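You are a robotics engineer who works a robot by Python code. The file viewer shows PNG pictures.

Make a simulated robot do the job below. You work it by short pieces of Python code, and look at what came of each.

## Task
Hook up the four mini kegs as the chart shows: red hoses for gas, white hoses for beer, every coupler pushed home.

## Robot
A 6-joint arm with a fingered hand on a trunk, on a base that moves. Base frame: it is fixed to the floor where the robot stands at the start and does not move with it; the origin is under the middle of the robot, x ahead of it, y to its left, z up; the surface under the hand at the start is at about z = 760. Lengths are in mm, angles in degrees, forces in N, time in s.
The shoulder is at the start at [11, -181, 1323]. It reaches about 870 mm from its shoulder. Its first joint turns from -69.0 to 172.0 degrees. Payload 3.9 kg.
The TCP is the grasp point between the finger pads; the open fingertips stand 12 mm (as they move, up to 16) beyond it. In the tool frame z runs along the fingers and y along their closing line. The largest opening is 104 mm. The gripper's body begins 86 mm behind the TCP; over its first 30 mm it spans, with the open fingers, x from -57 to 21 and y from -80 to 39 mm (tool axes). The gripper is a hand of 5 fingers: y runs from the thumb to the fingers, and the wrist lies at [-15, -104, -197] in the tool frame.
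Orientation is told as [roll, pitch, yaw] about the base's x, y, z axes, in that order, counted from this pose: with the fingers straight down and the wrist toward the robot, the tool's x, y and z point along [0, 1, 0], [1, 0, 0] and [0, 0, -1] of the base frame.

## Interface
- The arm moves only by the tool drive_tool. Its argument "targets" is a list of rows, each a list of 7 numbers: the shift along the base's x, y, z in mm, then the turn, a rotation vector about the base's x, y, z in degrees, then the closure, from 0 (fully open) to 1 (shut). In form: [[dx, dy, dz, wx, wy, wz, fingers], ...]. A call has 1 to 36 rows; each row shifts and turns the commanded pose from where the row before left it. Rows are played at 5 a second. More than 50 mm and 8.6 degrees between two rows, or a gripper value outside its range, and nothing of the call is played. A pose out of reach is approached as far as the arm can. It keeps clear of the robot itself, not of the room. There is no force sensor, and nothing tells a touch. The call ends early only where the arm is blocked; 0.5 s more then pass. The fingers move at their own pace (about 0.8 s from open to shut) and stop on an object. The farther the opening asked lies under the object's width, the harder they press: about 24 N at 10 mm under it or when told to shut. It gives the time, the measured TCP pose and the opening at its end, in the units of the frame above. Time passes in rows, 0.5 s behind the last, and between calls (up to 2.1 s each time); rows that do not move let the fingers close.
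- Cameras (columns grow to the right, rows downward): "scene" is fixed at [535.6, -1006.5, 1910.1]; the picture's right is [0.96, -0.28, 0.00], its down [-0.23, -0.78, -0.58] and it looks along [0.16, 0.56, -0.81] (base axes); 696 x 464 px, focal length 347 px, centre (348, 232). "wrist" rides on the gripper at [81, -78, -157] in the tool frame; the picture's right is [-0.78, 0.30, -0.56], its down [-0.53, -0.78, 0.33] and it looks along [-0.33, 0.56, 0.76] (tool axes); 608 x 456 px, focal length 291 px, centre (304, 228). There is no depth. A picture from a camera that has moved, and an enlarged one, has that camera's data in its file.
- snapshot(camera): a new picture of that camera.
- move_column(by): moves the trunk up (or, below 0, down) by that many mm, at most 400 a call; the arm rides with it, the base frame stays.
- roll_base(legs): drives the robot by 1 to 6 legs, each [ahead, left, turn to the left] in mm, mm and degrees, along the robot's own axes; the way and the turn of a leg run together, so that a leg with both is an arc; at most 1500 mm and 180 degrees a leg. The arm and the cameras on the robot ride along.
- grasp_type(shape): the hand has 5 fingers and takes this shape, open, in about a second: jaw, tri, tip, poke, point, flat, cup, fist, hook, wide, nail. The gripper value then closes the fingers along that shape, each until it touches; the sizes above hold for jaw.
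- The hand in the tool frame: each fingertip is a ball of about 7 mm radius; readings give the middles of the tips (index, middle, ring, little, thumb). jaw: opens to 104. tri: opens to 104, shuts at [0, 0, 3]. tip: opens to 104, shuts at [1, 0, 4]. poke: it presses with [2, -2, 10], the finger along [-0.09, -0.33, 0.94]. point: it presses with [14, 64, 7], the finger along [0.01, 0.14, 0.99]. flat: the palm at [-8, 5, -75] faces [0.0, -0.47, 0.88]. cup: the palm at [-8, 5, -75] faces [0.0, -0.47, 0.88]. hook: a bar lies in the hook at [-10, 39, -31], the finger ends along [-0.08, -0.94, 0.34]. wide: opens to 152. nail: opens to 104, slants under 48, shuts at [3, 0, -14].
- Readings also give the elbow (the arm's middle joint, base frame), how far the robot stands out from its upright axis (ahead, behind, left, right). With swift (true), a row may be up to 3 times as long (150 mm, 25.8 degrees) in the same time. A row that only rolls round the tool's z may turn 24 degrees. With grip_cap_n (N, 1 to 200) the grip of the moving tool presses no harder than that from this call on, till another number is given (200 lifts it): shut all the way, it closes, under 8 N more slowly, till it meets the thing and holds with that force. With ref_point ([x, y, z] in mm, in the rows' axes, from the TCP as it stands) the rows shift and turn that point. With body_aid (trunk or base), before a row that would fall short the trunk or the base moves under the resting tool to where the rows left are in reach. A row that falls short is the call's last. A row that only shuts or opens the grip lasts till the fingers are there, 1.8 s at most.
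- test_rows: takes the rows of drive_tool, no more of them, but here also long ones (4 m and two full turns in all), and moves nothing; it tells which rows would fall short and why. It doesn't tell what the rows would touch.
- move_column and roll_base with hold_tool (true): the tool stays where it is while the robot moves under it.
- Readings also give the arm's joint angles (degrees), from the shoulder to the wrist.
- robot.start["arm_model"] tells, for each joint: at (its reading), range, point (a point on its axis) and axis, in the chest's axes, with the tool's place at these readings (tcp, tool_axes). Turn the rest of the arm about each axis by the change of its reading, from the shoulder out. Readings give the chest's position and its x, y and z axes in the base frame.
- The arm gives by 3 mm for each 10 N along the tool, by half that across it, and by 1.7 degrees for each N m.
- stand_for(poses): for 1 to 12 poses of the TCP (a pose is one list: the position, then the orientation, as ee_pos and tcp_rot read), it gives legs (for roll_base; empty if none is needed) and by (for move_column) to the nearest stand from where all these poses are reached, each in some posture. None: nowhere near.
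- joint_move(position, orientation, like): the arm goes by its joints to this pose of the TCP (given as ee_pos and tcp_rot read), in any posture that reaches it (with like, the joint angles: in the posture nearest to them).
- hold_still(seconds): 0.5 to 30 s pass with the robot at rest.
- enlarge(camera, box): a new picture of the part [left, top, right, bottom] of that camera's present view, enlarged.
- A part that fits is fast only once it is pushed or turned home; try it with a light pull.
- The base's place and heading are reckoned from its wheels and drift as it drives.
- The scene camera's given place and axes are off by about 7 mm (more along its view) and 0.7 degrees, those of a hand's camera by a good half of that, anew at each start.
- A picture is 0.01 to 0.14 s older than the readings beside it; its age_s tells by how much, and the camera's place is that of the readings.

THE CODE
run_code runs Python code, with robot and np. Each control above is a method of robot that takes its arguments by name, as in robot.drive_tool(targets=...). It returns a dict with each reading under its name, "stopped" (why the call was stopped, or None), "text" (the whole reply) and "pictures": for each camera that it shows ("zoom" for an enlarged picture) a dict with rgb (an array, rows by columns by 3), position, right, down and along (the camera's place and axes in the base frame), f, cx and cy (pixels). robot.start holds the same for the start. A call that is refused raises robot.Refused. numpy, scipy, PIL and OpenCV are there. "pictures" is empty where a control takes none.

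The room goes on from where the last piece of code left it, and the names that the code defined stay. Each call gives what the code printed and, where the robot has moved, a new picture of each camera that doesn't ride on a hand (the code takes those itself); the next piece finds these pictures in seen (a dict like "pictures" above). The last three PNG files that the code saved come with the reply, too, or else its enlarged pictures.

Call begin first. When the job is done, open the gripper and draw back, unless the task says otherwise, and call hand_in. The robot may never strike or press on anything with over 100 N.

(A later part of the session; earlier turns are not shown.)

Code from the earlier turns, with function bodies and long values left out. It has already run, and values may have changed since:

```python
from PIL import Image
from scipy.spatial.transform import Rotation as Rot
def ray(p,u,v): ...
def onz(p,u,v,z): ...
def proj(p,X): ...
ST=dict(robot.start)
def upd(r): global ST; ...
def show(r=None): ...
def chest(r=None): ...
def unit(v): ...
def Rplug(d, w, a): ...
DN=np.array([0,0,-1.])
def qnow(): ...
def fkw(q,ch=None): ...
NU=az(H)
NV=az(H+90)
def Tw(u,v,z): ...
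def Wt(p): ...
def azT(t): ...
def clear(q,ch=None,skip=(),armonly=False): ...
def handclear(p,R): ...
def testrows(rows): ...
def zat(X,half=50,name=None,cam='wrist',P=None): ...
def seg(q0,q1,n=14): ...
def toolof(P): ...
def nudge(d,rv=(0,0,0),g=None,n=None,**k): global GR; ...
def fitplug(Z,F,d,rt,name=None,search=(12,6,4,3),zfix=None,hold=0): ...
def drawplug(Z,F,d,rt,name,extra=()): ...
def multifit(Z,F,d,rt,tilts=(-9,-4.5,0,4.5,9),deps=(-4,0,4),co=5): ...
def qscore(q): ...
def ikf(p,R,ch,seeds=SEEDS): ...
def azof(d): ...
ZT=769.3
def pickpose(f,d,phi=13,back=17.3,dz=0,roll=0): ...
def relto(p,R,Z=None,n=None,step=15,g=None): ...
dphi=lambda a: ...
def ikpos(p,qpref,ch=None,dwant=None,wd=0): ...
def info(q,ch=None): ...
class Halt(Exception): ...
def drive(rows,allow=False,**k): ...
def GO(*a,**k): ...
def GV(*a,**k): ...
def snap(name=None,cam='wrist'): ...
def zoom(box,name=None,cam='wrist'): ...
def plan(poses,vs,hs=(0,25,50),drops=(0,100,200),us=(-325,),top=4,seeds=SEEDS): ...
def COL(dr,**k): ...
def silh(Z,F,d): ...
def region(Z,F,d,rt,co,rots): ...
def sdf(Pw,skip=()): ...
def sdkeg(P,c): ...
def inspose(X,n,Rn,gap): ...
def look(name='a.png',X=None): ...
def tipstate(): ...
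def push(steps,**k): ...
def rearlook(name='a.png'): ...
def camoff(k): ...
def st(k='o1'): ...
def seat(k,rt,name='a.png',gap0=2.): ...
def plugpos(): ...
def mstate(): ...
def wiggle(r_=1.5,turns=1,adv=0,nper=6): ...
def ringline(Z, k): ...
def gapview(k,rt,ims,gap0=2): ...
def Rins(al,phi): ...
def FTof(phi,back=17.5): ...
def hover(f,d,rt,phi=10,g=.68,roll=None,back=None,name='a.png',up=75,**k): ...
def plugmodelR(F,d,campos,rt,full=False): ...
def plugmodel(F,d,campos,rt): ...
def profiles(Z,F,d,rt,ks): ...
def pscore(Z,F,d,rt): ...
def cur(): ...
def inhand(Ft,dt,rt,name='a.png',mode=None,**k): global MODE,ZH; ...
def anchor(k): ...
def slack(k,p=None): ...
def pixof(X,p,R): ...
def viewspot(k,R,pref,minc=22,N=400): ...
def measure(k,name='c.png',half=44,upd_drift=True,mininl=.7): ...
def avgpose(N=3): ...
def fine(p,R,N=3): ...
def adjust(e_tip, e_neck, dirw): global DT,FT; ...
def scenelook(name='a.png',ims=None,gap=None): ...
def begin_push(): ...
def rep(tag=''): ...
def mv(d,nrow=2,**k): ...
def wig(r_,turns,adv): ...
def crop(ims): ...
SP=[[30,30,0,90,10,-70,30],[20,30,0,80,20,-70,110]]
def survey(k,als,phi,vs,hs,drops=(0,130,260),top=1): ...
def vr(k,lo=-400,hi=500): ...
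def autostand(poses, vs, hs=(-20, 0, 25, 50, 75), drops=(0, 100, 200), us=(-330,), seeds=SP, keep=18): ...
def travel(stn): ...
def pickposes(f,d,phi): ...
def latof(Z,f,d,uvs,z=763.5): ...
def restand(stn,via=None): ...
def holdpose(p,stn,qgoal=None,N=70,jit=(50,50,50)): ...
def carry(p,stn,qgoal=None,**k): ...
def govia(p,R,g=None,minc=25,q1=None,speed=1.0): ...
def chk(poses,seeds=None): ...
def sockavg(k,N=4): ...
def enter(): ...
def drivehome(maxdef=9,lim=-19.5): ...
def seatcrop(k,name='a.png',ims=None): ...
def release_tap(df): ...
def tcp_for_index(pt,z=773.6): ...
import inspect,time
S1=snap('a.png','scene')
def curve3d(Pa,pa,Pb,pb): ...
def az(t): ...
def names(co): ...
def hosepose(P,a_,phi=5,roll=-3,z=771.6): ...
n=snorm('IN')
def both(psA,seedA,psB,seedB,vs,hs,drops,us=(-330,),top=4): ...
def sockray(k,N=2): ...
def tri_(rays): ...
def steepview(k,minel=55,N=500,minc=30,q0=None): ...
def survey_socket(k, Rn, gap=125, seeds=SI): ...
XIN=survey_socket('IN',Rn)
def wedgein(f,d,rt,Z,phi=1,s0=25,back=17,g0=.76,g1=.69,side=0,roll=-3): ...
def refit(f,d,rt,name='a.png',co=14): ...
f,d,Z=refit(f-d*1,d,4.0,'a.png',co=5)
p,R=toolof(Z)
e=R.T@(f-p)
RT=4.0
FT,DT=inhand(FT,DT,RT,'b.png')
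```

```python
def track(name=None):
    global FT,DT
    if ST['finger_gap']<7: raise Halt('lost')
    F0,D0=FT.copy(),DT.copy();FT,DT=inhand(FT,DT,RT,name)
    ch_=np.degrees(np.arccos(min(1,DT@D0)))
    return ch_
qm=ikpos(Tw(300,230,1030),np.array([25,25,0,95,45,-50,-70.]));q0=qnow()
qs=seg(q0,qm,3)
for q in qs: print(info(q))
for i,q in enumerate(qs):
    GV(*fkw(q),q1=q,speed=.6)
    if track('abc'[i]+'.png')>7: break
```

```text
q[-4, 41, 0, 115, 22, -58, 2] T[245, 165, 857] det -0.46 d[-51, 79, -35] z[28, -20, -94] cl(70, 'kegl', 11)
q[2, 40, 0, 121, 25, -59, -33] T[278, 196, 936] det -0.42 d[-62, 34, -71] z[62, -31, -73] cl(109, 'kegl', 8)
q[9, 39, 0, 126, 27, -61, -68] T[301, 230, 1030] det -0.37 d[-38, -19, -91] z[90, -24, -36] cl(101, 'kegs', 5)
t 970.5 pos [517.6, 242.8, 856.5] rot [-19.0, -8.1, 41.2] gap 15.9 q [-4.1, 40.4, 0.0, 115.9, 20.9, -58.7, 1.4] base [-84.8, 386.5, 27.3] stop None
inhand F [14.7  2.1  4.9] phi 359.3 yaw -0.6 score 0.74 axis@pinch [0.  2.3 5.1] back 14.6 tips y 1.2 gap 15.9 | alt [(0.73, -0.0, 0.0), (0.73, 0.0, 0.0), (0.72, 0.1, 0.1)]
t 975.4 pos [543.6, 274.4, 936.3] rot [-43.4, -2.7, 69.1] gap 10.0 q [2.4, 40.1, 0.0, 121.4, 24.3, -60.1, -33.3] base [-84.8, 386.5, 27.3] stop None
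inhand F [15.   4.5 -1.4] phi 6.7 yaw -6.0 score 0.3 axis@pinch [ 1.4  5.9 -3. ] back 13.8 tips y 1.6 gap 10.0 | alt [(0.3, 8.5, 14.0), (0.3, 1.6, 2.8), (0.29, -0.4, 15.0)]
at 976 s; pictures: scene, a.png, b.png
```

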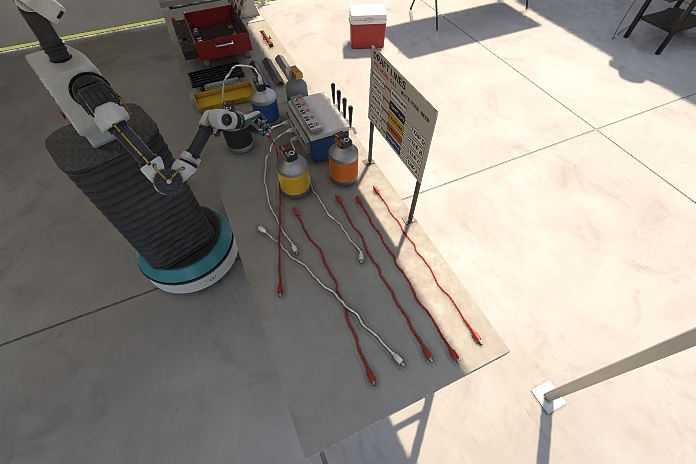

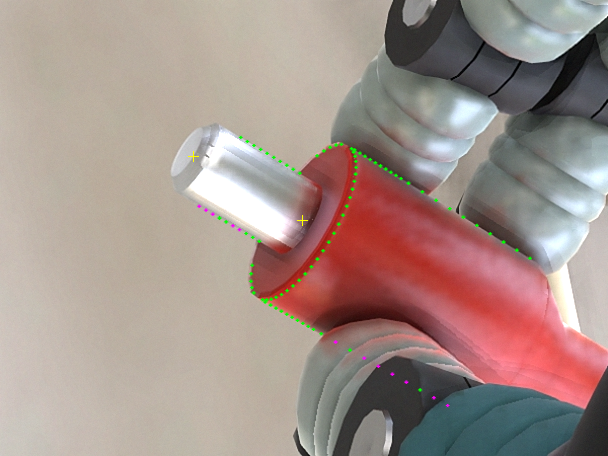

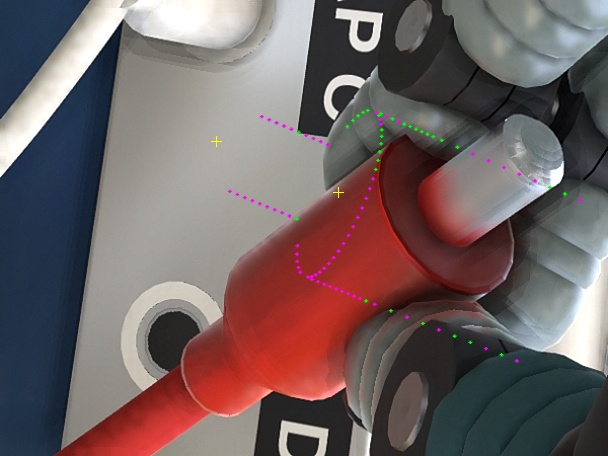

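```python
Zr=zat(cur()[0],60);p,R=toolof(Zr);best=[]
for ph_ in (-130,-115,-100,-85):
    o_=multifit(Zr,p+R@(np.array([5,1,4])+9*dphi(ph_)),R@dphi(ph_),4.0,tilts=(0,),deps=(0,))[0];best.append(o_);print(ph_,R.T@(o_[0]-p),R.T@o_[1],round(o_[2],2))
F_,d_,q_=max(best,key=lambda o:o[2]);drawplug(Zr,F_,d_,4.0,'a.png');FT,DT=R.T@(F_-p),R.T@d_;print('world dir',Wt(d_+NU*300.7))
Zs=zoom([240,130,330,310],'b.png','scene');print(Wt(onz(S1,280,285,769)))
for P_,a_ in (((300,240),75),((320,235),70),((335,245),72),((330,215),68),((345,225),65)):
    pp,Rp=pickpose(Tw(*P_,ZT),azT(a_),2,14,-2,-3);q=ikf(pp,Rp,chest(),SP);print(P_,handclear(pp,Rp),None if q is None else (round(qscore(q)),clear(q,armonly=True)))
```

```text
-130 [ 0.7 -3.6  0.5] [-0.7 -0.1 -0.7] 0.35
-115 [ 0.8  6.5 -7.1] [-0.4  0.  -0.9] 0.39
-100 [ 0.8  6.7 -7.4] [-0.2 -0.1 -1. ] 0.43
-85 [ 5.   7.4 -7.8] [ 0.1  0.1 -1. ] 0.56
world dir [-0.6  0.4  0.7]
[  98.1 -442.2  769. ]
(300, 240) [(19, 'kegs', 12), (31, 'plC', 15), (31, 'table', 8)] (14, (4, 'kegs', 15))
(320, 235) [(15, 'plC', 15), (31, 'table', 8), (32, 'kegs', 12)] (13, (1, 'kegs', 15))
(335, 245) [(0, 'plC', 15), (31, 'table', 8), (36, 'kegs', 12)] (12, (1, 'kegs', 15))
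(330, 215) [(23, 'plC', 15), (31, 'table', 8), (46, 'box', 15)] (16, (13, 'kegs', 15))
(345, 225) [(7, 'plC', 5), (31, 'table', 8), (32, 'box', 15)] (13, (5, 'kegs', 15))
at 976 s; pictures: a.png, b.png
```

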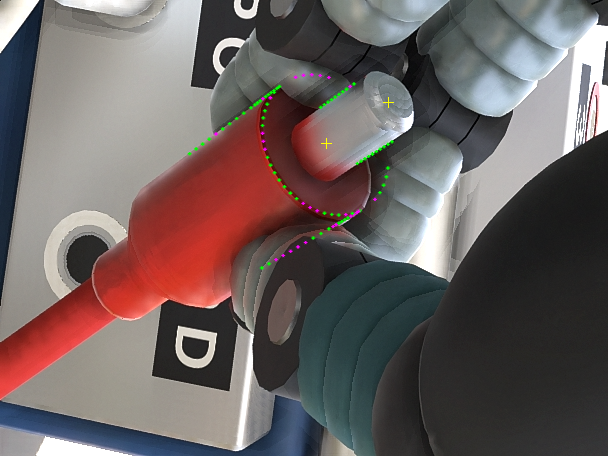

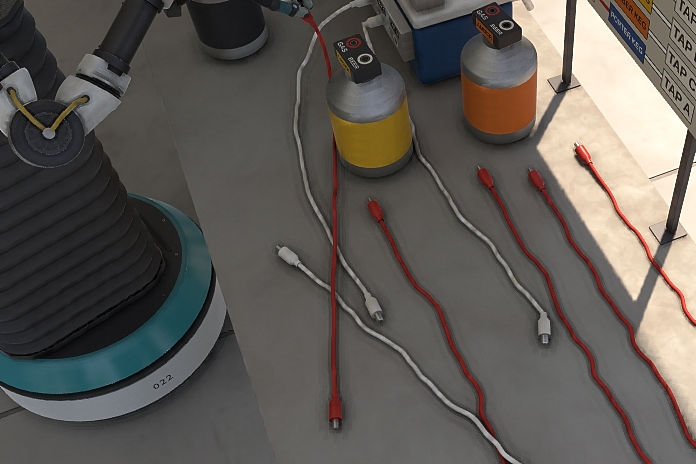

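```python
pp,Rp=pickpose(Tw(300,215,ZT),azT(85),-3,14,0,-3);pp[2]=803
q2=ikf(pp,Rp,chest(),SP);print(info(q2))
for q in seg(qnow(),q2,4): print('   ',info(q))
if clear(q2)[0]>15:
    GV(pp,Rp,q1=q2,speed=.5,minc=15);Z=snap('a.png')
```

```text
q[16, 18, 0, 92, -1, -70, 25] T[299, 202, 803] det -1.09 d[7, 13, 99] z[5, -6, -100] cl(30, 'plC', 15)
    q[6, 35, 0, 114, 18, -63, -19] T[288, 182, 906] det -0.56 d[-41, 44, 80] z[45, -32, -83] cl(99, 'kegl', 8)
    q[9, 29, 0, 107, 12, -65, -4] T[295, 177, 870] det -0.73 d[-22, 38, 90] z[29, -26, -92] cl(71, 'kegl', 11)
    q[13, 23, 0, 99, 5, -67, 10] T[298, 184, 836] det -0.92 d[-6, 27, 96] z[15, -17, -97] cl(48, 'kegs', 12)
    q[16, 18, 0, 92, -1, -70, 25] T[299, 202, 803] det -1.09 d[7, 13, 99] z[5, -6, -100] cl(30, 'plC', 15)
t 982.4 pos [565.3, 286.0, 803.6] rot [-2.8, -2.5, 3.2] gap 0.0 q [17.0, 17.3, 0.0, 92.2, -1.4, -71.2, 24.3] base [-84.8, 386.5, 27.3] stop None
at 982 s; pictures: scene, a.png
```

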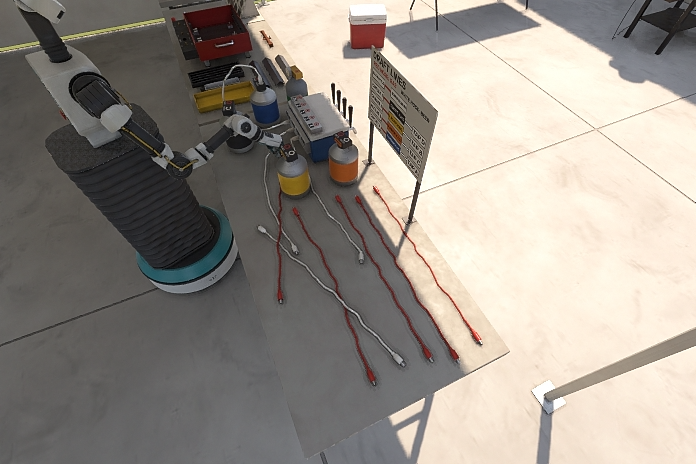

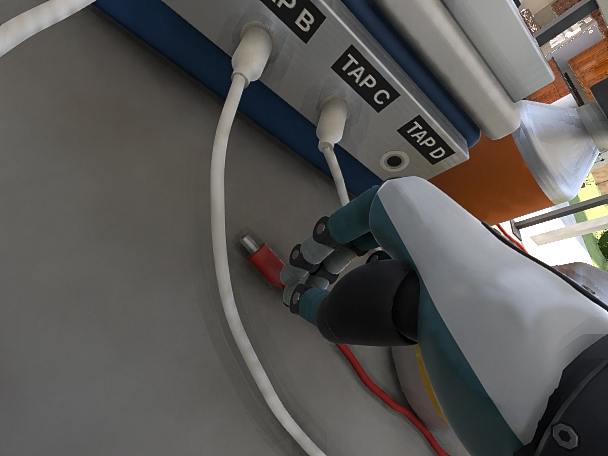

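```python
nudge([0,0,15]-NV*25,g=.72,n=2);Z=snap('b.png')
f=onz(Z,*proj(Z,Tw(335,225,ZT)),ZT)
f,d,Z=refit(Tw(335,222,ZT),azT(65),4.0,'a.png',co=22)
```

```text
plug [329.  226.5 769.2] 68.8 score 0.73 tool [53.  22.3 48.3]
at 984 s; pictures: scene, b.png, a.png
```

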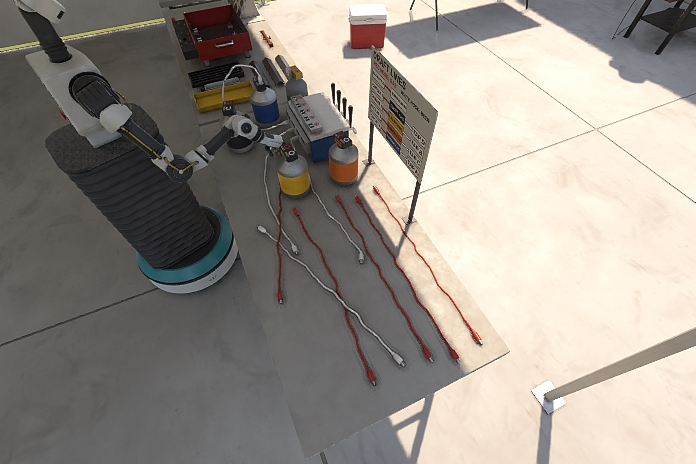

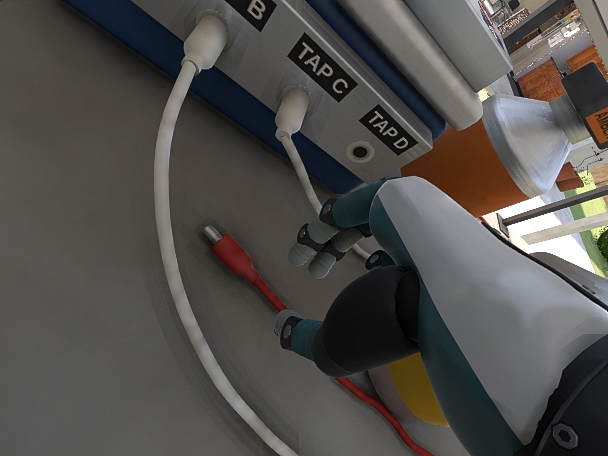

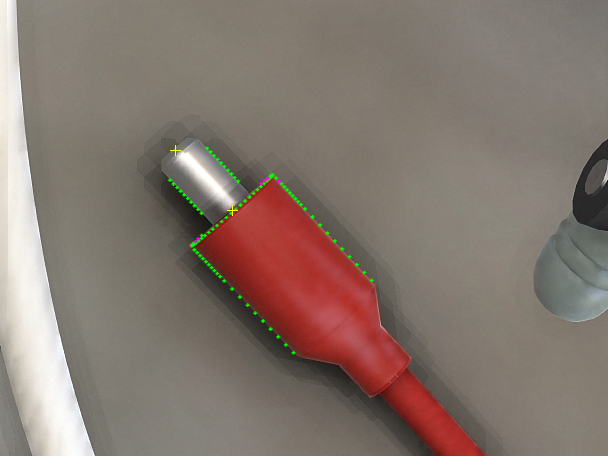

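```python
def Ryp(azx,pitch,phi=2):
    x=azT(azx)*np.cos(np.radians(pitch))+DN*np.sin(np.radians(pitch));w=DN*np.cos(np.radians(pitch))-azT(azx)*np.sin(np.radians(pitch))
    return Rplug(x,w,phi)
pp,Rp=pickpose(f,d,2,14,-2,-3)
Rn=Rins(10,2)
WP=[(pp,Rp),(Tw(305,212,795),Ryp(110,0)),(Tw(285,220,810),Ryp(150,0)),(Tw(275,228,825),Ryp(182,5)),(Tw(295,235,865),Ryp(185,35)),(Tw(320,250,920),Ryp(187,65)),(Tw(350,275,985),Ryp(190,88)),(Tw(420,330,1035),Ryp(190,90)),(XIN-Rn@FTof(2,14)+[0,0,60],Rn),(XIN-Rn@FTof(2,20),Rn)]
for p,R in WP: print(handclear(p,R)[:2])
o=plan(WP,(300,350,400,450),(15,19,25,30,36),(50,100,150),(-330,),6,SP)
chk(WP)
```

```text
[(14, 'plC', 15), (31, 'table', 8)]
[(19, 'plC', 14), (57, 'table', 8)]
[(30, 'plC', 16), (36, 'kegl', 0)]
[(38, 'kegl', 0), (49, 'plC', 11)]
[(74, 'kegl', 0), (82, 'kegs', 15)]
[(78, 'kegs', 5), (103, 'kegl', 0)]
[(100, 'kegl', 0), (100, 'kegs', 5)]
[(94, 'man', 8), (104, 'box', 8)]
[(57, 'man', 7), (66, 'bottle', 9)]
[(7, 'man', 8), (20, 'box', 7)]
   (-1.3, 9, (8, 'kegs', 15), (-330, 400, 15, 150), [[27, 9, 86, -12, -74, 36], [25, 24, 95, 28, -77, -2], [32, 30, 89, 57, -89, -39], [39, 29, 81, 64, -104, -69], [24, 37, 104, 67, -78, -77], [14, 42, 113, 66, -49, -91], [16, 39, 112, 75, -34, -115], [36, 23, 99, 65, -47, -118], [48, 14, 79, 64, -47, -131], [45, 14, 74, 71, -43, -140]])
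   (-1.3, 10, (8, 'kegs', 15), (-330, 450, 15, 100), [[23, 14, 76, -8, -62, 37], [22, 28, 83, 34, -67, -8], [30, 32, 75, 60, -82, -51], [39, 30, 66, 63, -99, -82], [20, 40, 93, 72, -73, -89], [9, 46, 103, 80, -42, -106], [12, 45, 101, 100, -31, -138], [30, 30, 90, 81, -42, -132], [44, 20, 69, 80, -45, -145], [44, 20, 61, 89, -44, -158]])
   (-1.3, 10, (8, 'kegs', 15), (-330, 450, 15, 150), [[25, 17, 87, -5, -73, 36], [23, 32, 93, 37, -74, -2], [31, 37, 85, 64, -86, -43], [39, 35, 77, 69, -103, -73], [22, 47, 101, 77, -73, -81], [9, 55, 111, 81, -39, -96], [12, 53, 109, 96, -27, -125], [34, 32, 98, 76, -44, -121], [46, 21, 79, 73, -47, -133], [44, 21, 74, 79, -45, -143]])
   (-1.8, -2, (8, 'kegs', 15), (-330, 350, 15, 150), [[29, 2, 84, -20, -74, 37], [28, 15, 95, 19, -80, -2], [33, 23, 90, 49, -91, -37], [40, 22, 83, 58, -105, -66], [27, 27, 105, 57, -84, -76], [18, 28, 115, 54, -58, -91], [20, 26, 113, 62, -42, -113], [38, 13, 98, 55, -50, -118], [49, 7, 77, 57, -46, -130], [47, 7, 72, 64, -42, -140]])
   (-2.0, 6, (7, 'kegs', 15), (-330, 350, 19, 150), [[26, 7, 87, -17, -76, 40], [23, 22, 98, 23, -78, 3], [28, 30, 94, 55, -87, -33], [36, 29, 87, 64, -101, -63], [22, 36, 108, 62, -77, -71], [12, 39, 117, 56, -49, -84], [14, 35, 115, 62, -34, -106], [34, 21, 101, 56, -46, -113], [46, 13, 81, 58, -44, -126], [43, 13, 77, 64, -40, -135]])
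   (-2.0, 7, (7, 'kegs', 15), (-330, 400, 15, 100), [[25, 8, 75, -15, -63, 39], [23, 20, 85, 26, -69, -6], [30, 26, 78, 53, -83, -47], [38, 25, 71, 59, -99, -78], [22, 32, 96, 63, -76, -85], [12, 35, 106, 67, -48, -101], [14, 34, 104, 82, -34, -128], [32, 21, 92, 70, -44, -129], [45, 14, 69, 72, -43, -143], [45, 14, 61, 82, -41, -156]])
   (array([ 22.,  13.,   0.,  79., -12., -66.,  42.]), 14, (6, 'kegs', 15), [(14, 'plC', 15), (31, 'table', 8)])
   (array([ 18.,  26.,   0.,  89.,  29., -68.,  -1.]), 35, (70, 'kegl', 17), [(19, 'plC', 14), (57, 'table', 8)])
   (array([ 25.,  33.,   0.,  83.,  58., -80., -43.]), 33, (21, 'kegl', 17), [(30, 'plC', 16), (36, 'kegl', 0)])
   (array([ 33.,  31.,   0.,  76.,  64., -96., -74.]), 17, (24, 'kegl', 17), [(38, 'kegl', 0), (49, 'plC', 11)])
   (array([ 16.,  40.,   0., 100.,  68., -69., -81.]), 38, (59, 'kegl', 17), [(74, 'kegl', 0), (82, 'kegs', 15)])
   (array([  5.,  44.,   0., 109.,  68., -39., -95.]), 27, (89, 'kegl', 17), [(78, 'kegs', 5), (103, 'kegl', 0)])
   (array([   8.,   42.,    0.,  107.,   84.,  -26., -124.]), 14, (87, 'kegl', 17), [(100, 'kegl', 0), (100, 'kegs', 5)])
   (array([  28.,   28.,    0.,   95.,   71.,  -39., -124.]), 27, (108, 'kegl', 17), [(94, 'man', 8), (104, 'box', 8)])
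   (array([  41.,   19.,    0.,   74.,   72.,  -41., -139.]), 23, (82, 'kegs', 12), [(57, 'man', 7), (66, 'bottle', 9)])
   (array([  40.,   18.,    0.,   67.,   82.,  -39., -151.]), 17, (74, 'kegs', 12), [(7, 'man', 8), (20, 'box', 7)])
at 984 s; pictures: none, as the robot has not moved
```

```python
for da,ph_,ro in ((0,2,-3),(6,2,-3),(12,2,-3),(12,4,-2),(18,2,-3)):
    d2=azT(azof(d)+da);pp,Rp=pickpose(f-d*14+d2*14,d2,ph_,14,-2,ro);q=ikf(pp,Rp,chest(),SP);print(da,ph_,ro,round(qscore(q)),clear(q,armonly=True),handclear(pp,Rp)[:2])
```

```text
0 2 -3 14 (6, 'kegs', 15) [(14, 'plC', 15), (31, 'table', 8)]
6 2 -3 17 (15, 'kegs', 15) [(11, 'plC', 15), (31, 'table', 8)]
12 2 -3 19 (25, 'kegs', 15) [(9, 'plC', 15), (31, 'table', 8)]
12 4 -2 21 (33, 'kegs', 15) [(10, 'plC', 15), (32, 'table', 8)]
18 2 -3 22 (36, 'kegs', 15) [(7, 'plC', 15), (31, 'table', 8)]
at 984 s; pictures: none, as the robot has not moved
```

```python
d2=azT(azof(d)+8);pp,Rp=pickpose(f-d*15+d2*15,d2,2,15,-2.5,-3)
GV(pp+[0,0,26]-NU*5,Rp,g=.73,minc=8,speed=.7)
f,d,Z=refit(f,d,4.0,'a.png',co=4)
pp,Rp=pickpose(f-d*15+d2*15,d2,2,15,-2.5,-3)
relto(pp+[0,0,4],Rp,Z,step=8);Z=snap();e=toolof(Z)[0]-pp;print(e)
if e[2]<6.5:
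    relto(pp,Rp,Z);print(toolof(snap())[0]-pp)
    nudge([0,0,0],g=.8,grip_cap_n=14,n=1);nudge([0,0,0],g=1.);print(ST['finger_gap'])
    nudge([0,0,14]-NU*8,n=2,grip_cap_n=24);print(ST['finger_gap'])
    FT,DT=inhand(np.array([0,0,3.5])+14*dphi(2),dphi(2),RT,'b.png')
```

```text
t 984.5 pos [582.4, 299.2, 794.6] rot [2.0, -3.1, -5.0] gap 29.3 q [19.8, 15.1, 0.0, 86.1, -4.9, -68.0, 33.4] base [-84.8, 386.5, 27.3] stop None
plug [327.9 227.3 769.1] 68.7 score 0.68 tool [13.9  4.  25.6]
[3.3 0.1 5.3]
[-1.4  2.   2.4]
17.5
14.2
inhand F [14.1  2.1  4.6] phi 2.6 yaw 3.2 score 0.69 axis@pinch [-0.1  1.3  3.9] back 14.2 tips y 0.8 gap 14.2 | alt [(0.69, 0.0, 0.0), (0.69, 0.0, 0.0), (0.69, 0.3, 1.4)]
at 989 s; pictures: scene, a.png, b.png
```

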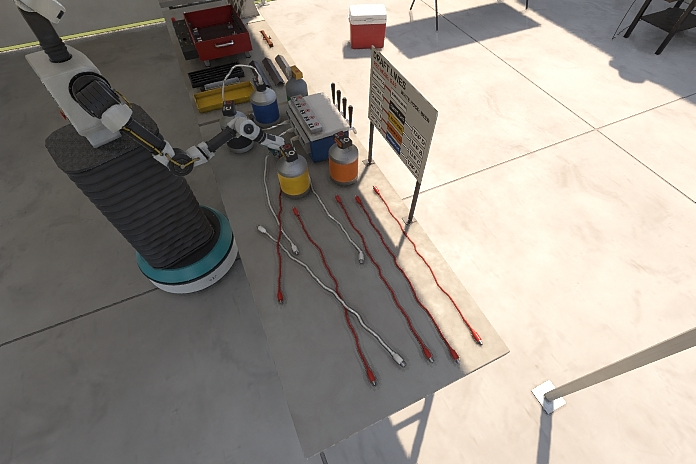

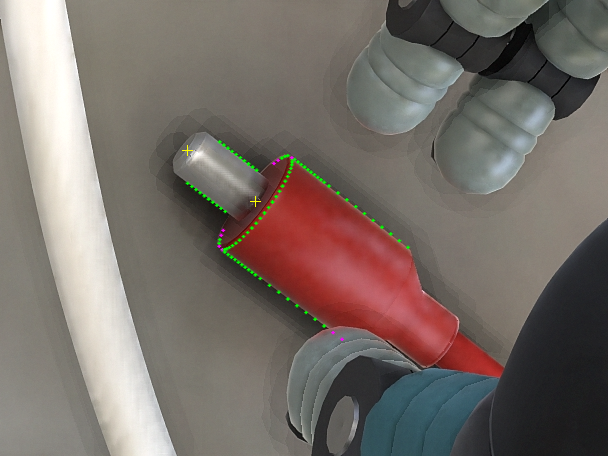

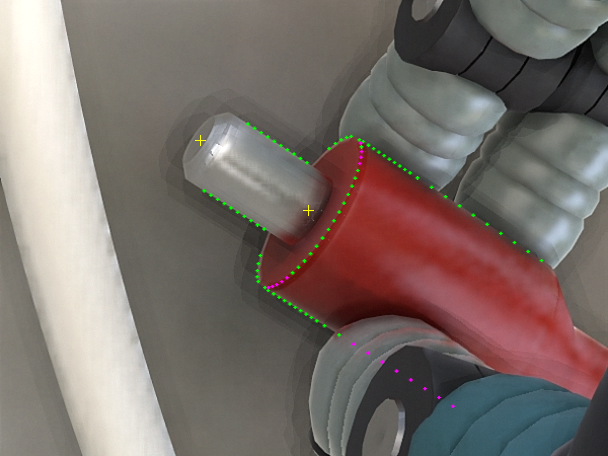

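```python
def follow(WP,tol=4,speed=.6,minc=10):
    ims=[]
    for i,(p,R) in enumerate(WP):
        q=ikf(p,R,chest(),[qnow()]);GV(p,R,q1=q,speed=speed,minc=minc)
        c=track('t.png');ims.append(np.asarray(Image.open('t.png').resize((400,300))))
        if c>tol: print('CHANGED',round(c,1),'at',i);break
    while len(ims)%3: ims.append(ims[0]*0)
    Image.fromarray(np.vstack([np.hstack(ims[i:i+3]) for i in range(0,len(ims),3)])).save('t.png')
    return c<=tol
follow(WP[1:4]);Z=snap('b.png')
```

```text
t 991.3 pos [567.3, 295.6, 793.8] rot [2.4, -0.2, 28.5] gap 14.2 q [18.2, 26.2, 0.0, 89.5, 29.0, -68.0, -0.8] base [-84.8, 386.5, 27.3] stop None
inhand F [13.5  2.2  4.2] phi 359.5 yaw 3.3 score 0.76 axis@pinch [-0.1  1.4  4.3] back 13.6 tips y 0.8 gap 14.2 | alt [(0.76, 0.1, 0.1), (0.75, 0.1, 0.0), (0.75, 0.2, 0.1)]
t 996.3 pos [548.5, 299.5, 811.3] rot [1.5, 0.0, 67.9] gap 13.2 q [24.4, 32.6, 0.0, 84.3, 57.4, -80.2, -41.5] base [-84.8, 386.5, 27.3] stop None
inhand F [14.4  2.3  2.3] phi 351.9 yaw 5.8 score 0.67 axis@pinch [0.  0.9 4.3] back 14.6 tips y 0.3 gap 13.2 | alt [(0.67, 0.0, 0.1), (0.59, 0.2, 3.8), (0.59, 0.1, 4.1)]
CHANGED 7.9 at 1
at 999 s; pictures: scene, t.png, b.png
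```

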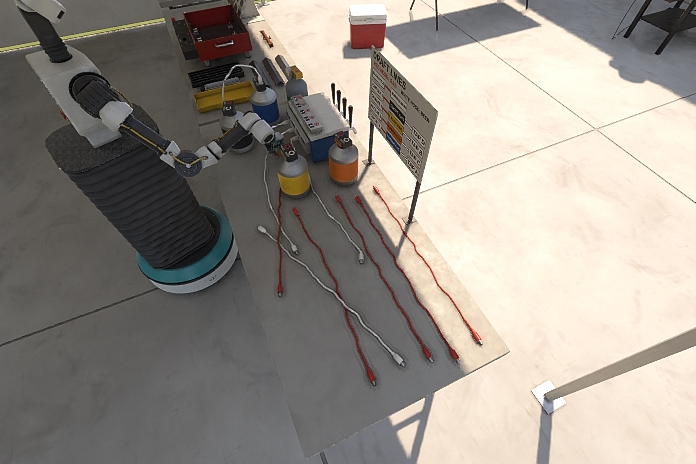

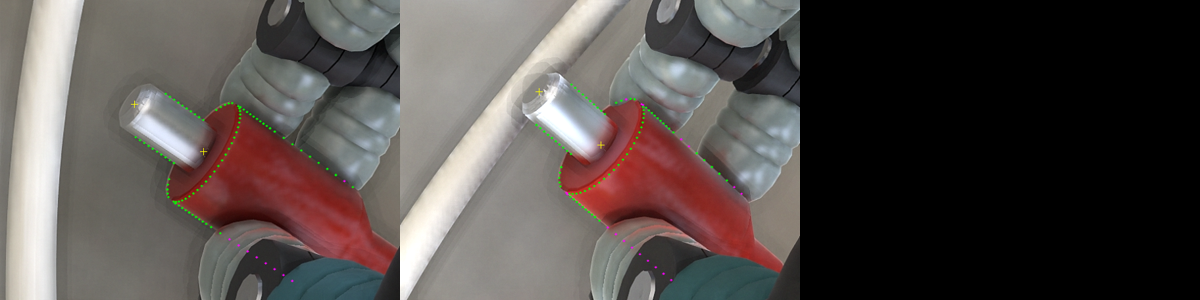

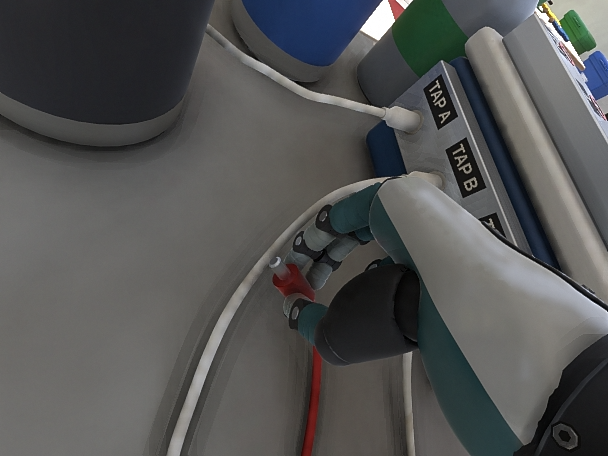

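```python
p,R=cur();N_=p+R@(FT-DT*40);print(Wt(N_))
Zs=zat(N_-NV*30,20,'a.png','scene')
Z=zoom([230,230,430,456],'b.png')
print(ST['fingertips'])
```

```text
[305.2 204.8 802.8]
[[9.6, 13.7, 4.1], [-10.3, 12.8, 3.1], [-25.3, -4.7, -65.2], [-36.6, -4.8, -70.1], [0.6, -12.7, 1.9]]
at 1002 s; pictures: a.png, b.png
```

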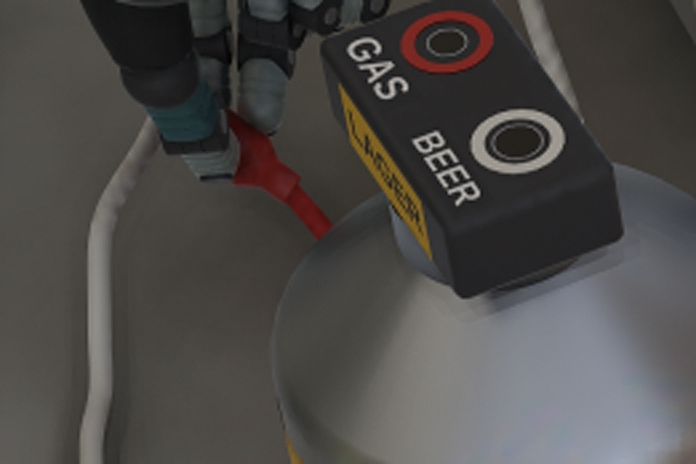

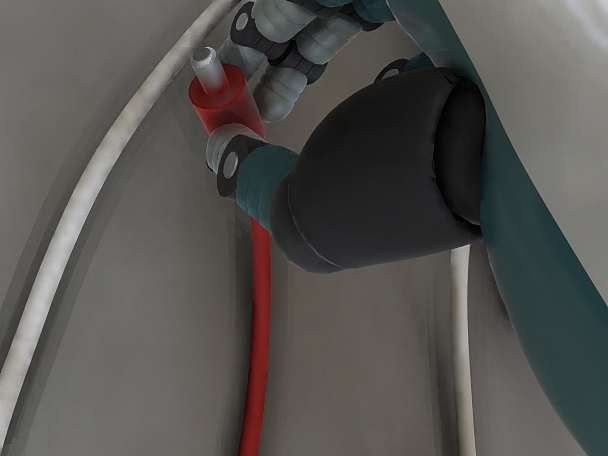

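```python
nudge([0,0,-22],n=2,grip_cap_n=10);nudge([0,0,-8],g=.78,n=2);nudge([0,0,-8],n=2)
Z=zat(cur()[0],70,'a.png');print(Wt(cur()[0]),ST['finger_gap']);Z2=snap('b.png')
```

```text
[286.4 218.8 772.7] 22.4
at 1007 s; pictures: scene, a.png, b.png
```

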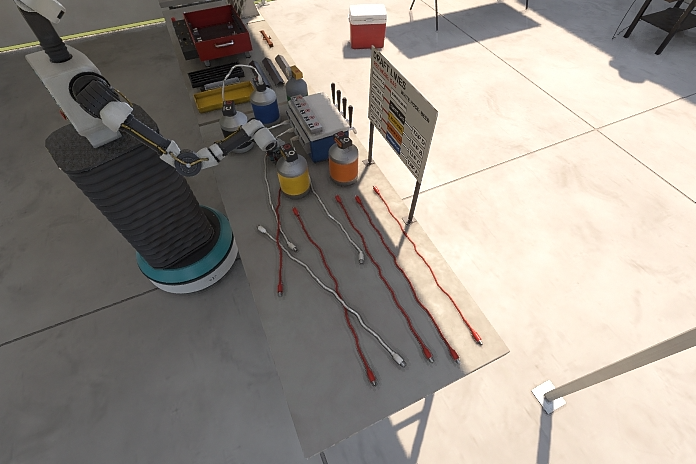

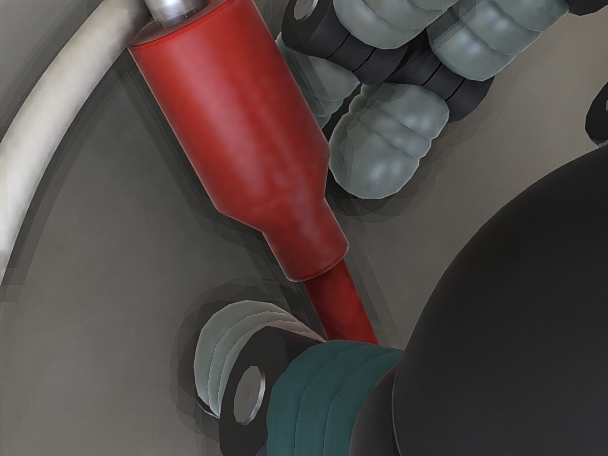

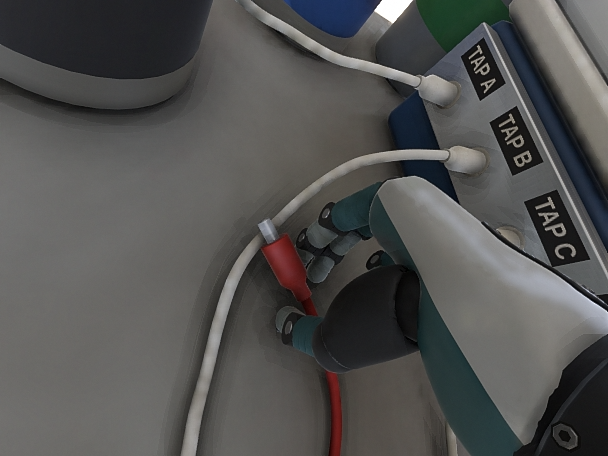

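```python
nudge([0,0,4],g=.66,n=2)
p,R=cur();R2=Ryp(112,0,4);GO(p+[0,0,32]+NV*4,R2,step=12,astep=5)
Za=snap('b.png');Zs=zat(Tw(280,240,790),20,'c.png','scene')
```

```text
t 1009.6 pos [547.7, 303.9, 809.2] rot [4.1, 0.0, 30.0] gap 33.8 q [15.8, 27.4, 0.0, 95.7, 31.4, -71.1, 1.5] base [-84.8, 386.5, 27.3] stop None
at 1010 s; pictures: scene, b.png, c.png
```

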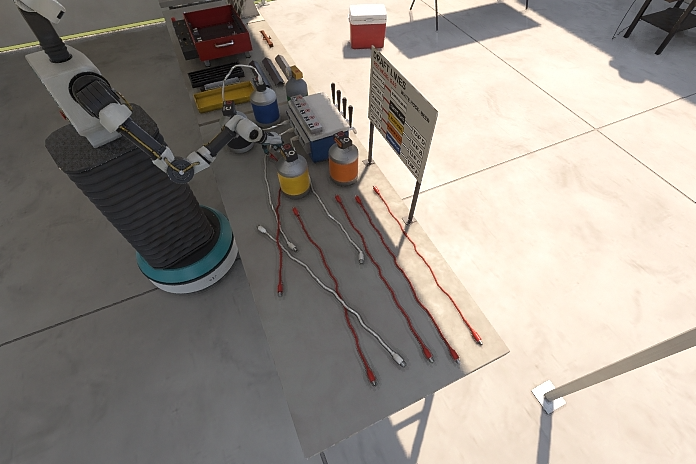

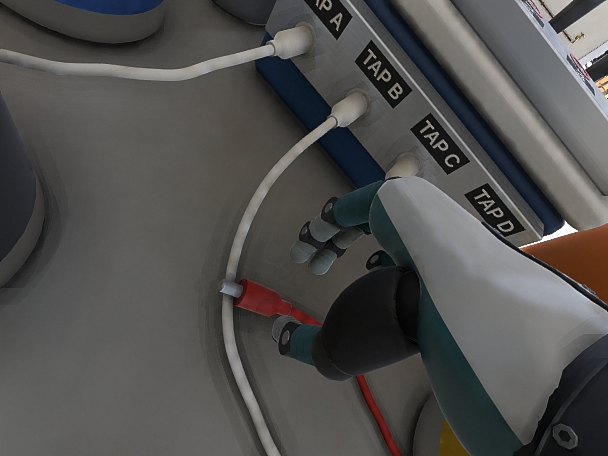

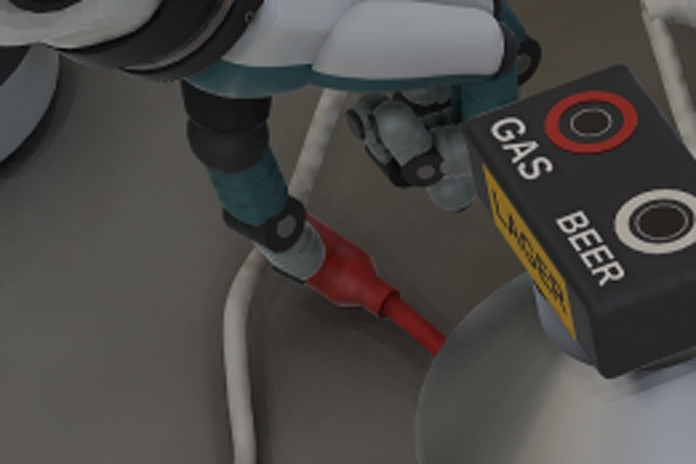

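```python
Fg=onz(Za,241,292,780);Ng=onz(Za,290,309,769);print(Wt(Fg),Wt(Ng),np.linalg.norm(Fg-Ng))
Z=zat(Fg-unit(Fg-Ng)*10,60)
t0=time.time();out=multifit(Z,Fg,unit(Fg-Ng),4.0,deps=(-8,-4,0,4,8));print(time.time()-t0)
for o_ in out[:5]: print(Wt(o_[0]),azof(o_[1]),round(np.degrees(np.arcsin(o_[1][2])),1),round(o_[2],2))
F_,d_,_=out[0];drawplug(Z,F_,d_,4.0,'a.png')
t0=time.time();pscore(Z,F_,d_,4.0);t1=time.time();fitplug(Z,F_,d_,4.0,search=(5,3));t2=time.time();print(t1-t0,t2-t1)
t0=time.time();Zq=zat(Fg,50);t1=time.time();pscore(Zq,F_,d_,4.0);print(t1-t0,time.time()-t1)
```

```text
[267.1 246.5 780. ] [291.3 210.8 769. ] 44.527591845373244
7.484414100646973
[270.1 250.  777.6] 121.9 9.5 0.56
[270.1 249.9 777.4] 122.0 9.5 0.56
[269.7 250.  778.5] 121.7 9.3 0.55
[269.6 250.  778.6] 121.7 9.2 0.55
[269.6 250.  778.7] 121.7 9.0 0.54
0.001941680908203125 0.12615585327148438
1.5056791305541992 0.020667552947998047
at 1010 s; pictures: a.png
```

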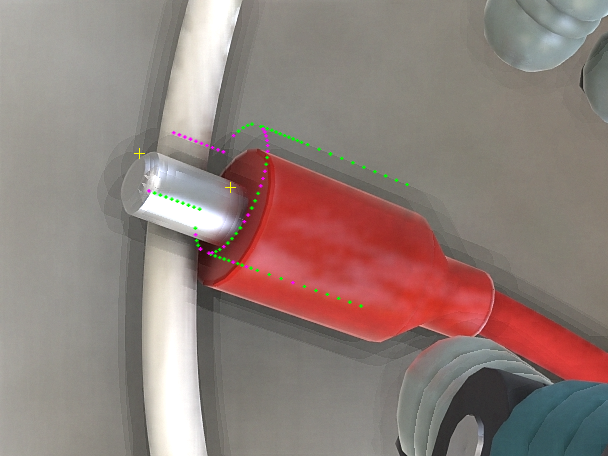

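```python
best=[]
for zf in (775,780,785):
    Fg=onz(Z,233,218,zf);o_,dd=ray(Z,482,303);dd=unit(dd)
    bq=(o_-Fg)@dd;s_=-bq+np.sqrt(max(0,bq**2-((o_-Fg)@(o_-Fg)-1600)));Ng=o_+dd*s_
    for Nn in (Ng,onz(Z,482,303,zf-6)):
        o2=fitplug(Z,Fg,unit(Fg-Nn),4.0,search=(7,5,3,2.5),hold=1);best.append(o2);print(Wt(o2[0]),azof(o2[1]),round(np.degrees(np.arcsin(o2[1][2])),1),round(o2[2],2))
F_,d_,_=max(best,key=lambda o:o[2]);drawplug(Z,F_,d_,4.0,'a.png')
```

```text
[265.5 246.6 784.2] 119.0 1.4 0.54
[264.  247.8 786.7] 121.0 8.2 0.66
[264.  247.8 786.7] 121.0 8.2 0.66
[264.  247.8 786.9] 121.5 9.8 0.7
[264.  247.7 786.9] 121.4 9.6 0.69
[264.  247.7 786.9] 121.5 9.6 0.69
at 1010 s; pictures: a.png
```

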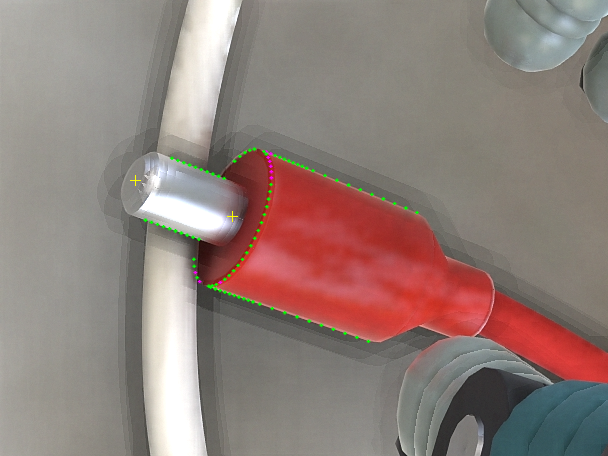

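```python
Rn=Rins(10,3)
Rp=Rplug(d_,DN,4);pp=F_-Rp@np.array([16.5,1.3,4.8])
FT,DT=np.array([16.5,1.3,4.8]),dphi(4)
WP=[(pp,Rp),(Tw(280,220,797),Ryp(145,3,3)),(Tw(285,205,804),Ryp(178,30,3)),(Tw(295,208,830),Ryp(187,58,3)),(Tw(322,228,905),Ryp(190,82,3)),(Tw(385,290,1000),Ryp(190,90,3)),inspose(XIN,n,Rn,22)]
chk(WP)
GO(pp+[0,0,22],Rp,g=.72,step=12);Z=snap();relto(pp,Rp,Z,step=8)
Z=zat(F_-d_*5,50);o2=fitplug(Z,F_,d_,4.0,'a.png',search=(12,7,5,3,2.5),hold=2);p,R=toolof(Z);print(R.T@(o2[0]-p),R.T@o2[1],o2[2])
```

```text
(array([ 16.,  32.,   0.,  89.,  52., -69., -10.]), 44, (47, 'kegl', 17), [(40, 'plC', 16), (49, 'table', 10)])
   (array([ 20.,  32.,   0.,  87.,  54., -75., -38.]), 38, (36, 'kegl', 17), [(34, 'plC', 16), (50, 'kegl', 0)])
   (array([ 13.,  39.,   0.,  93.,  66., -66., -79.]), 45, (42, 'kegl', 17), [(50, 'kegl', 1), (60, 'plC', 11)])
   (array([  -0.,   46.,    0.,  100.,   80.,  -39., -106.]), 27, (55, 'kegl', 17), [(64, 'kegl', 0), (75, 'table', 12)])
   (array([  -1.,   50.,    0.,  101.,  108.,  -23., -141.]), 11, (66, 'kegl', 17), [(70, 'kegl', 0), (72, 'table', 12)])
   (array([  17.,   37.,    0.,  100.,   81.,  -32., -127.]), 20, (77, 'kegl', 17), [(91, 'kegl', 0), (95, 'box', 8)])
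   (array([  41.,   18.,    0.,   72.,   73.,  -41., -140.]), 23, (78, 'kegs', 12), [(40, 'man', 7), (54, 'box', 7)])
t 1010.5 pos [535.2, 311.8, 810.5] rot [14.1, -0.2, 40.1] gap 29.9 q [16.8, 33.3, 0.0, 92.1, 52.5, -71.2, -7.3] base [-84.8, 386.5, 27.3] stop None
[16.3  3.   7.5] [ 1.  -0.   0.1] 0.7395113110542297
at 1012 s; pictures: scene, a.png
```

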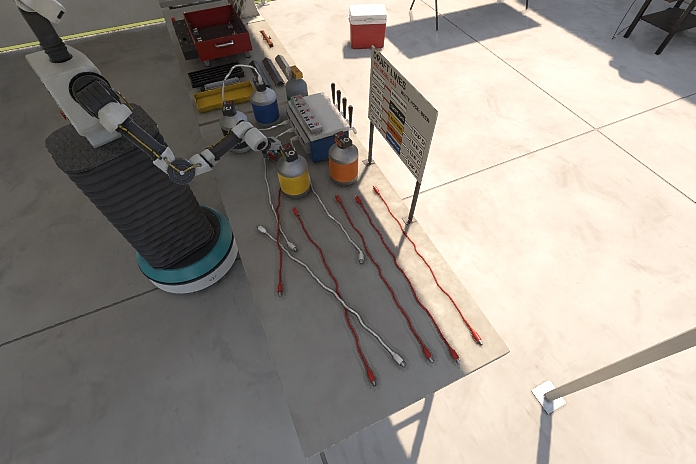

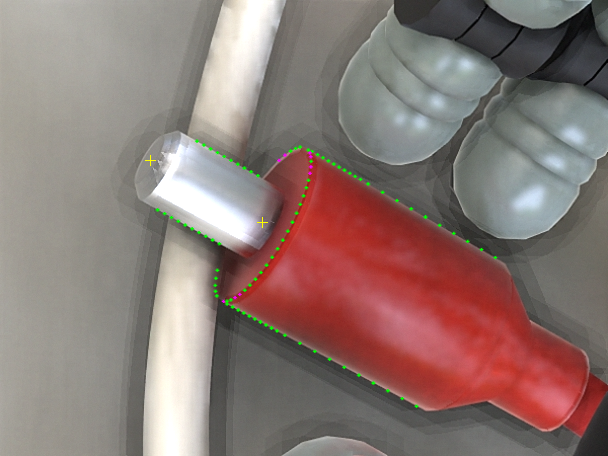

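```python
def quick(name=None,tilts=(0,-5,5),ypri=None):
    global FT,DT,ZH
    if ST['finger_gap']<7: raise Halt('lost')
    p,R=cur();ZH=Z=zat(p+R@FT,50);p,R=toolof(Z);pc=np.array([0,FT[1]-DT[1]*FT[0],FT[2]-DT[2]/DT[0]*FT[0]]);L=np.linalg.norm(FT-pc);cand=[]
    for a in range(-24,25,3):
        Ry=Rot.from_euler('y',-a,degrees=True).as_matrix();dt=Ry@DT
        for dz in (-2,-1,0,1,2):
            for dx in (-1.5,0,1.5):
                ft=pc+[0,0,dz]+dt*(L+dx)
                if abs(a)>12 and (dz%2 or dx): continue
                cand.append((pscore(Z,p+R@ft,R@dt,RT).mean()-.002*abs(a),ft,dt))
    cand.sort(key=lambda c:-c[0])
    out=[fitplug(Z,p+R@c[1],R@c[2],RT,search=(7,4,2.5),hold=2) for c in cand[:2]]
    F,d,q=max(out,key=lambda o:o[2]);ft,dt=R.T@(F-p),R.T@d
    if name: drawplug(Z,F,d,RT,name)
    print(f"t{ST['time'] if 'time' in ST else ''} quick F",ft,'phi',round(np.degrees(np.arctan2(dt[2],dt[0])),1),'yaw',round(np.degrees(np.arcsin(dt[1])),1),'pinch',ft-dt*ft[0]/dt[0],'score',round(q,2),'gap',ST['finger_gap'])
    if q<.45: raise Halt('poor in-hand fit')
    FT,DT=ft,dt
def pathrows(WP,step=70,astep=15,start=None):
    rows=[];last=start or cur()
    for p,R in WP:
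        d=p-last[0];rv=Rot.from_matrix(R@last[1].T).as_rotvec(degrees=True);m=int(np.ceil(max(np.linalg.norm(d)/step,np.linalg.norm(rv)/astep)))
        rows+=[[*map(float,d/m),*map(float,rv/m),1.0]]*m;last=(p,R)
    return rows
p,R=toolof(Z);nudge(R@[0,1.7,2.9],n=2)
Rn=Rins(13,3)
WP=[(Tw(280,220,799),Ryp(148,3,3)),(Tw(285,205,804),Ryp(182,30,3)),(Tw(297,210,830),Ryp(194,58,3)),(Tw(330,235,905),Ryp(198,80,3)),(Tw(395,295,1000),Ryp(197,89,3)),inspose(XIN,n,Rn,22)]
chk(WP);rows=pathrows(WP);print(len(rows),testrows(rows));print(list(ST.keys()))
t0=time.time();ST_gap=ST['finger_gap'];quick('a.png');print(time.time()-t0)
```

```text
(array([ 21.,  32.,   0.,  86.,  56., -77., -41.]), 36, (31, 'kegl', 17), [(35, 'plC', 16), (45, 'kegl', 0)])
   (array([ 14.,  39.,   0.,  91.,  69., -68., -84.]), 45, (34, 'kegl', 17), [(44, 'kegl', 0), (61, 'plC', 11)])
   (array([   4.,   47.,    0.,   95.,   92.,  -45., -119.]), 33, (36, 'kegl', 17), [(48, 'kegl', 1), (75, 'table', 12)])
   (array([   6.,   50.,    0.,   93.,  115.,  -37., -148.]), 20, (38, 'kegl', 17), [(52, 'kegl', 0), (78, 'table', 12)])
   (array([  22.,   38.,    0.,   92.,   96.,  -41., -139.]), 29, (54, 'kegl', 17), [(65, 'kegl', 0), (84, 'man', 8)])
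   (array([  43.,   20.,    0.,   69.,   78.,  -44., -144.]), 24, (91, 'kegs', 12), [(39, 'man', 7), (54, 'box', 7)])
14 None
['stopped', 'text', 'clock', 'ee_pos', 'tcp_rot', 'finger_gap', 'shape', 'fingertips', 'joint angles', 'elbow', "joints allow a turn about the tool's z of", 'trunk travel left (down, up)', 'robot x, y, heading', 'stands out', 'chest position', 'chest axes', 'pictures']
t quick F [16.7  1.3  3.7] phi 1.4 yaw -1.2 pinch [0.  1.7 3.3] score 0.8 gap 30.4
2.2873313426971436
at 1012 s; pictures: scene, a.png
```

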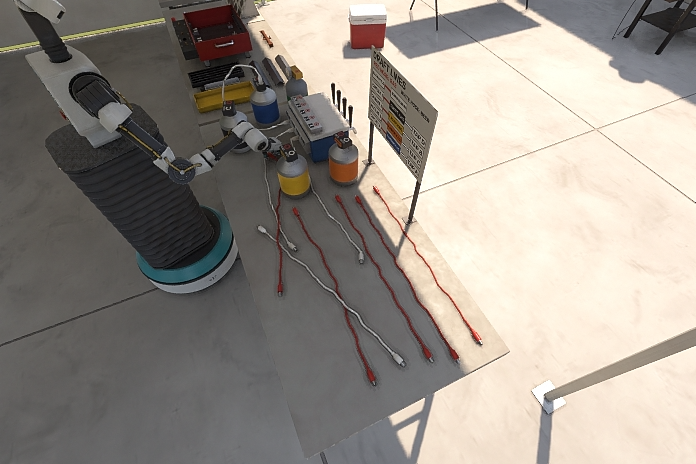

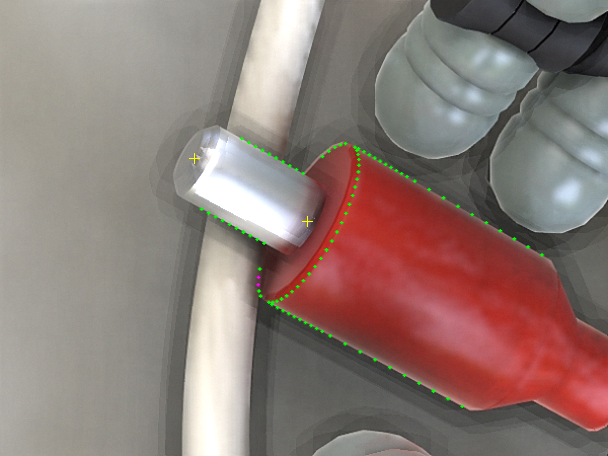

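```python
_src=inspect.getsource(quick).replace("ST['time'] if 'time' in ST else ''","ST['clock']");exec(_src)
p,R=cur();nudge([0,0,0],rv=R[:,1]*3.5,n=1)
p,R=cur();print(R.T@d_)
FT,DT=np.array([16.7,1.3,4.7]),dphi(5)
rows=pathrows(WP)
nudge([0,0,0],g=.8,grip_cap_n=10,n=1);nudge([0,0,0],g=1.);print(ST['finger_gap'],ST['clock'])
drive(rows,swift=True);show()
quick('a.png')
p,R=inspose(XIN,n,Rn,7);print(handclear(p,R)[0]);relto(p,R,ZH,n=2)
quick('b.png')
Zs=zat(XIN,20,'c.png','scene')
```

```text
[ 1.  -0.   0.1]
12.9 1015.3
t 1018.9 pos [721.4, 480.9, 1000.8] rot [-86.0, -0.1, 111.5] gap 12.4 q [42.6, 19.5, 0.0, 70.2, 77.4, -44.6, -143.0] base [-84.8, 386.6, 27.3] stop None
t1018.9 quick F [18.2  1.2  9. ] phi 15.3 yaw 1.7 pinch [0.  0.6 4. ] score 0.76 gap 12.4
(36, 'man', 8)
t1020.8 quick F [18.1  0.6 10.4] phi 19.0 yaw -0.4 pinch [0.  0.7 4.2] score 0.72 gap 11.8
at 1022 s; pictures: scene, a.png, b.png, c.png
```

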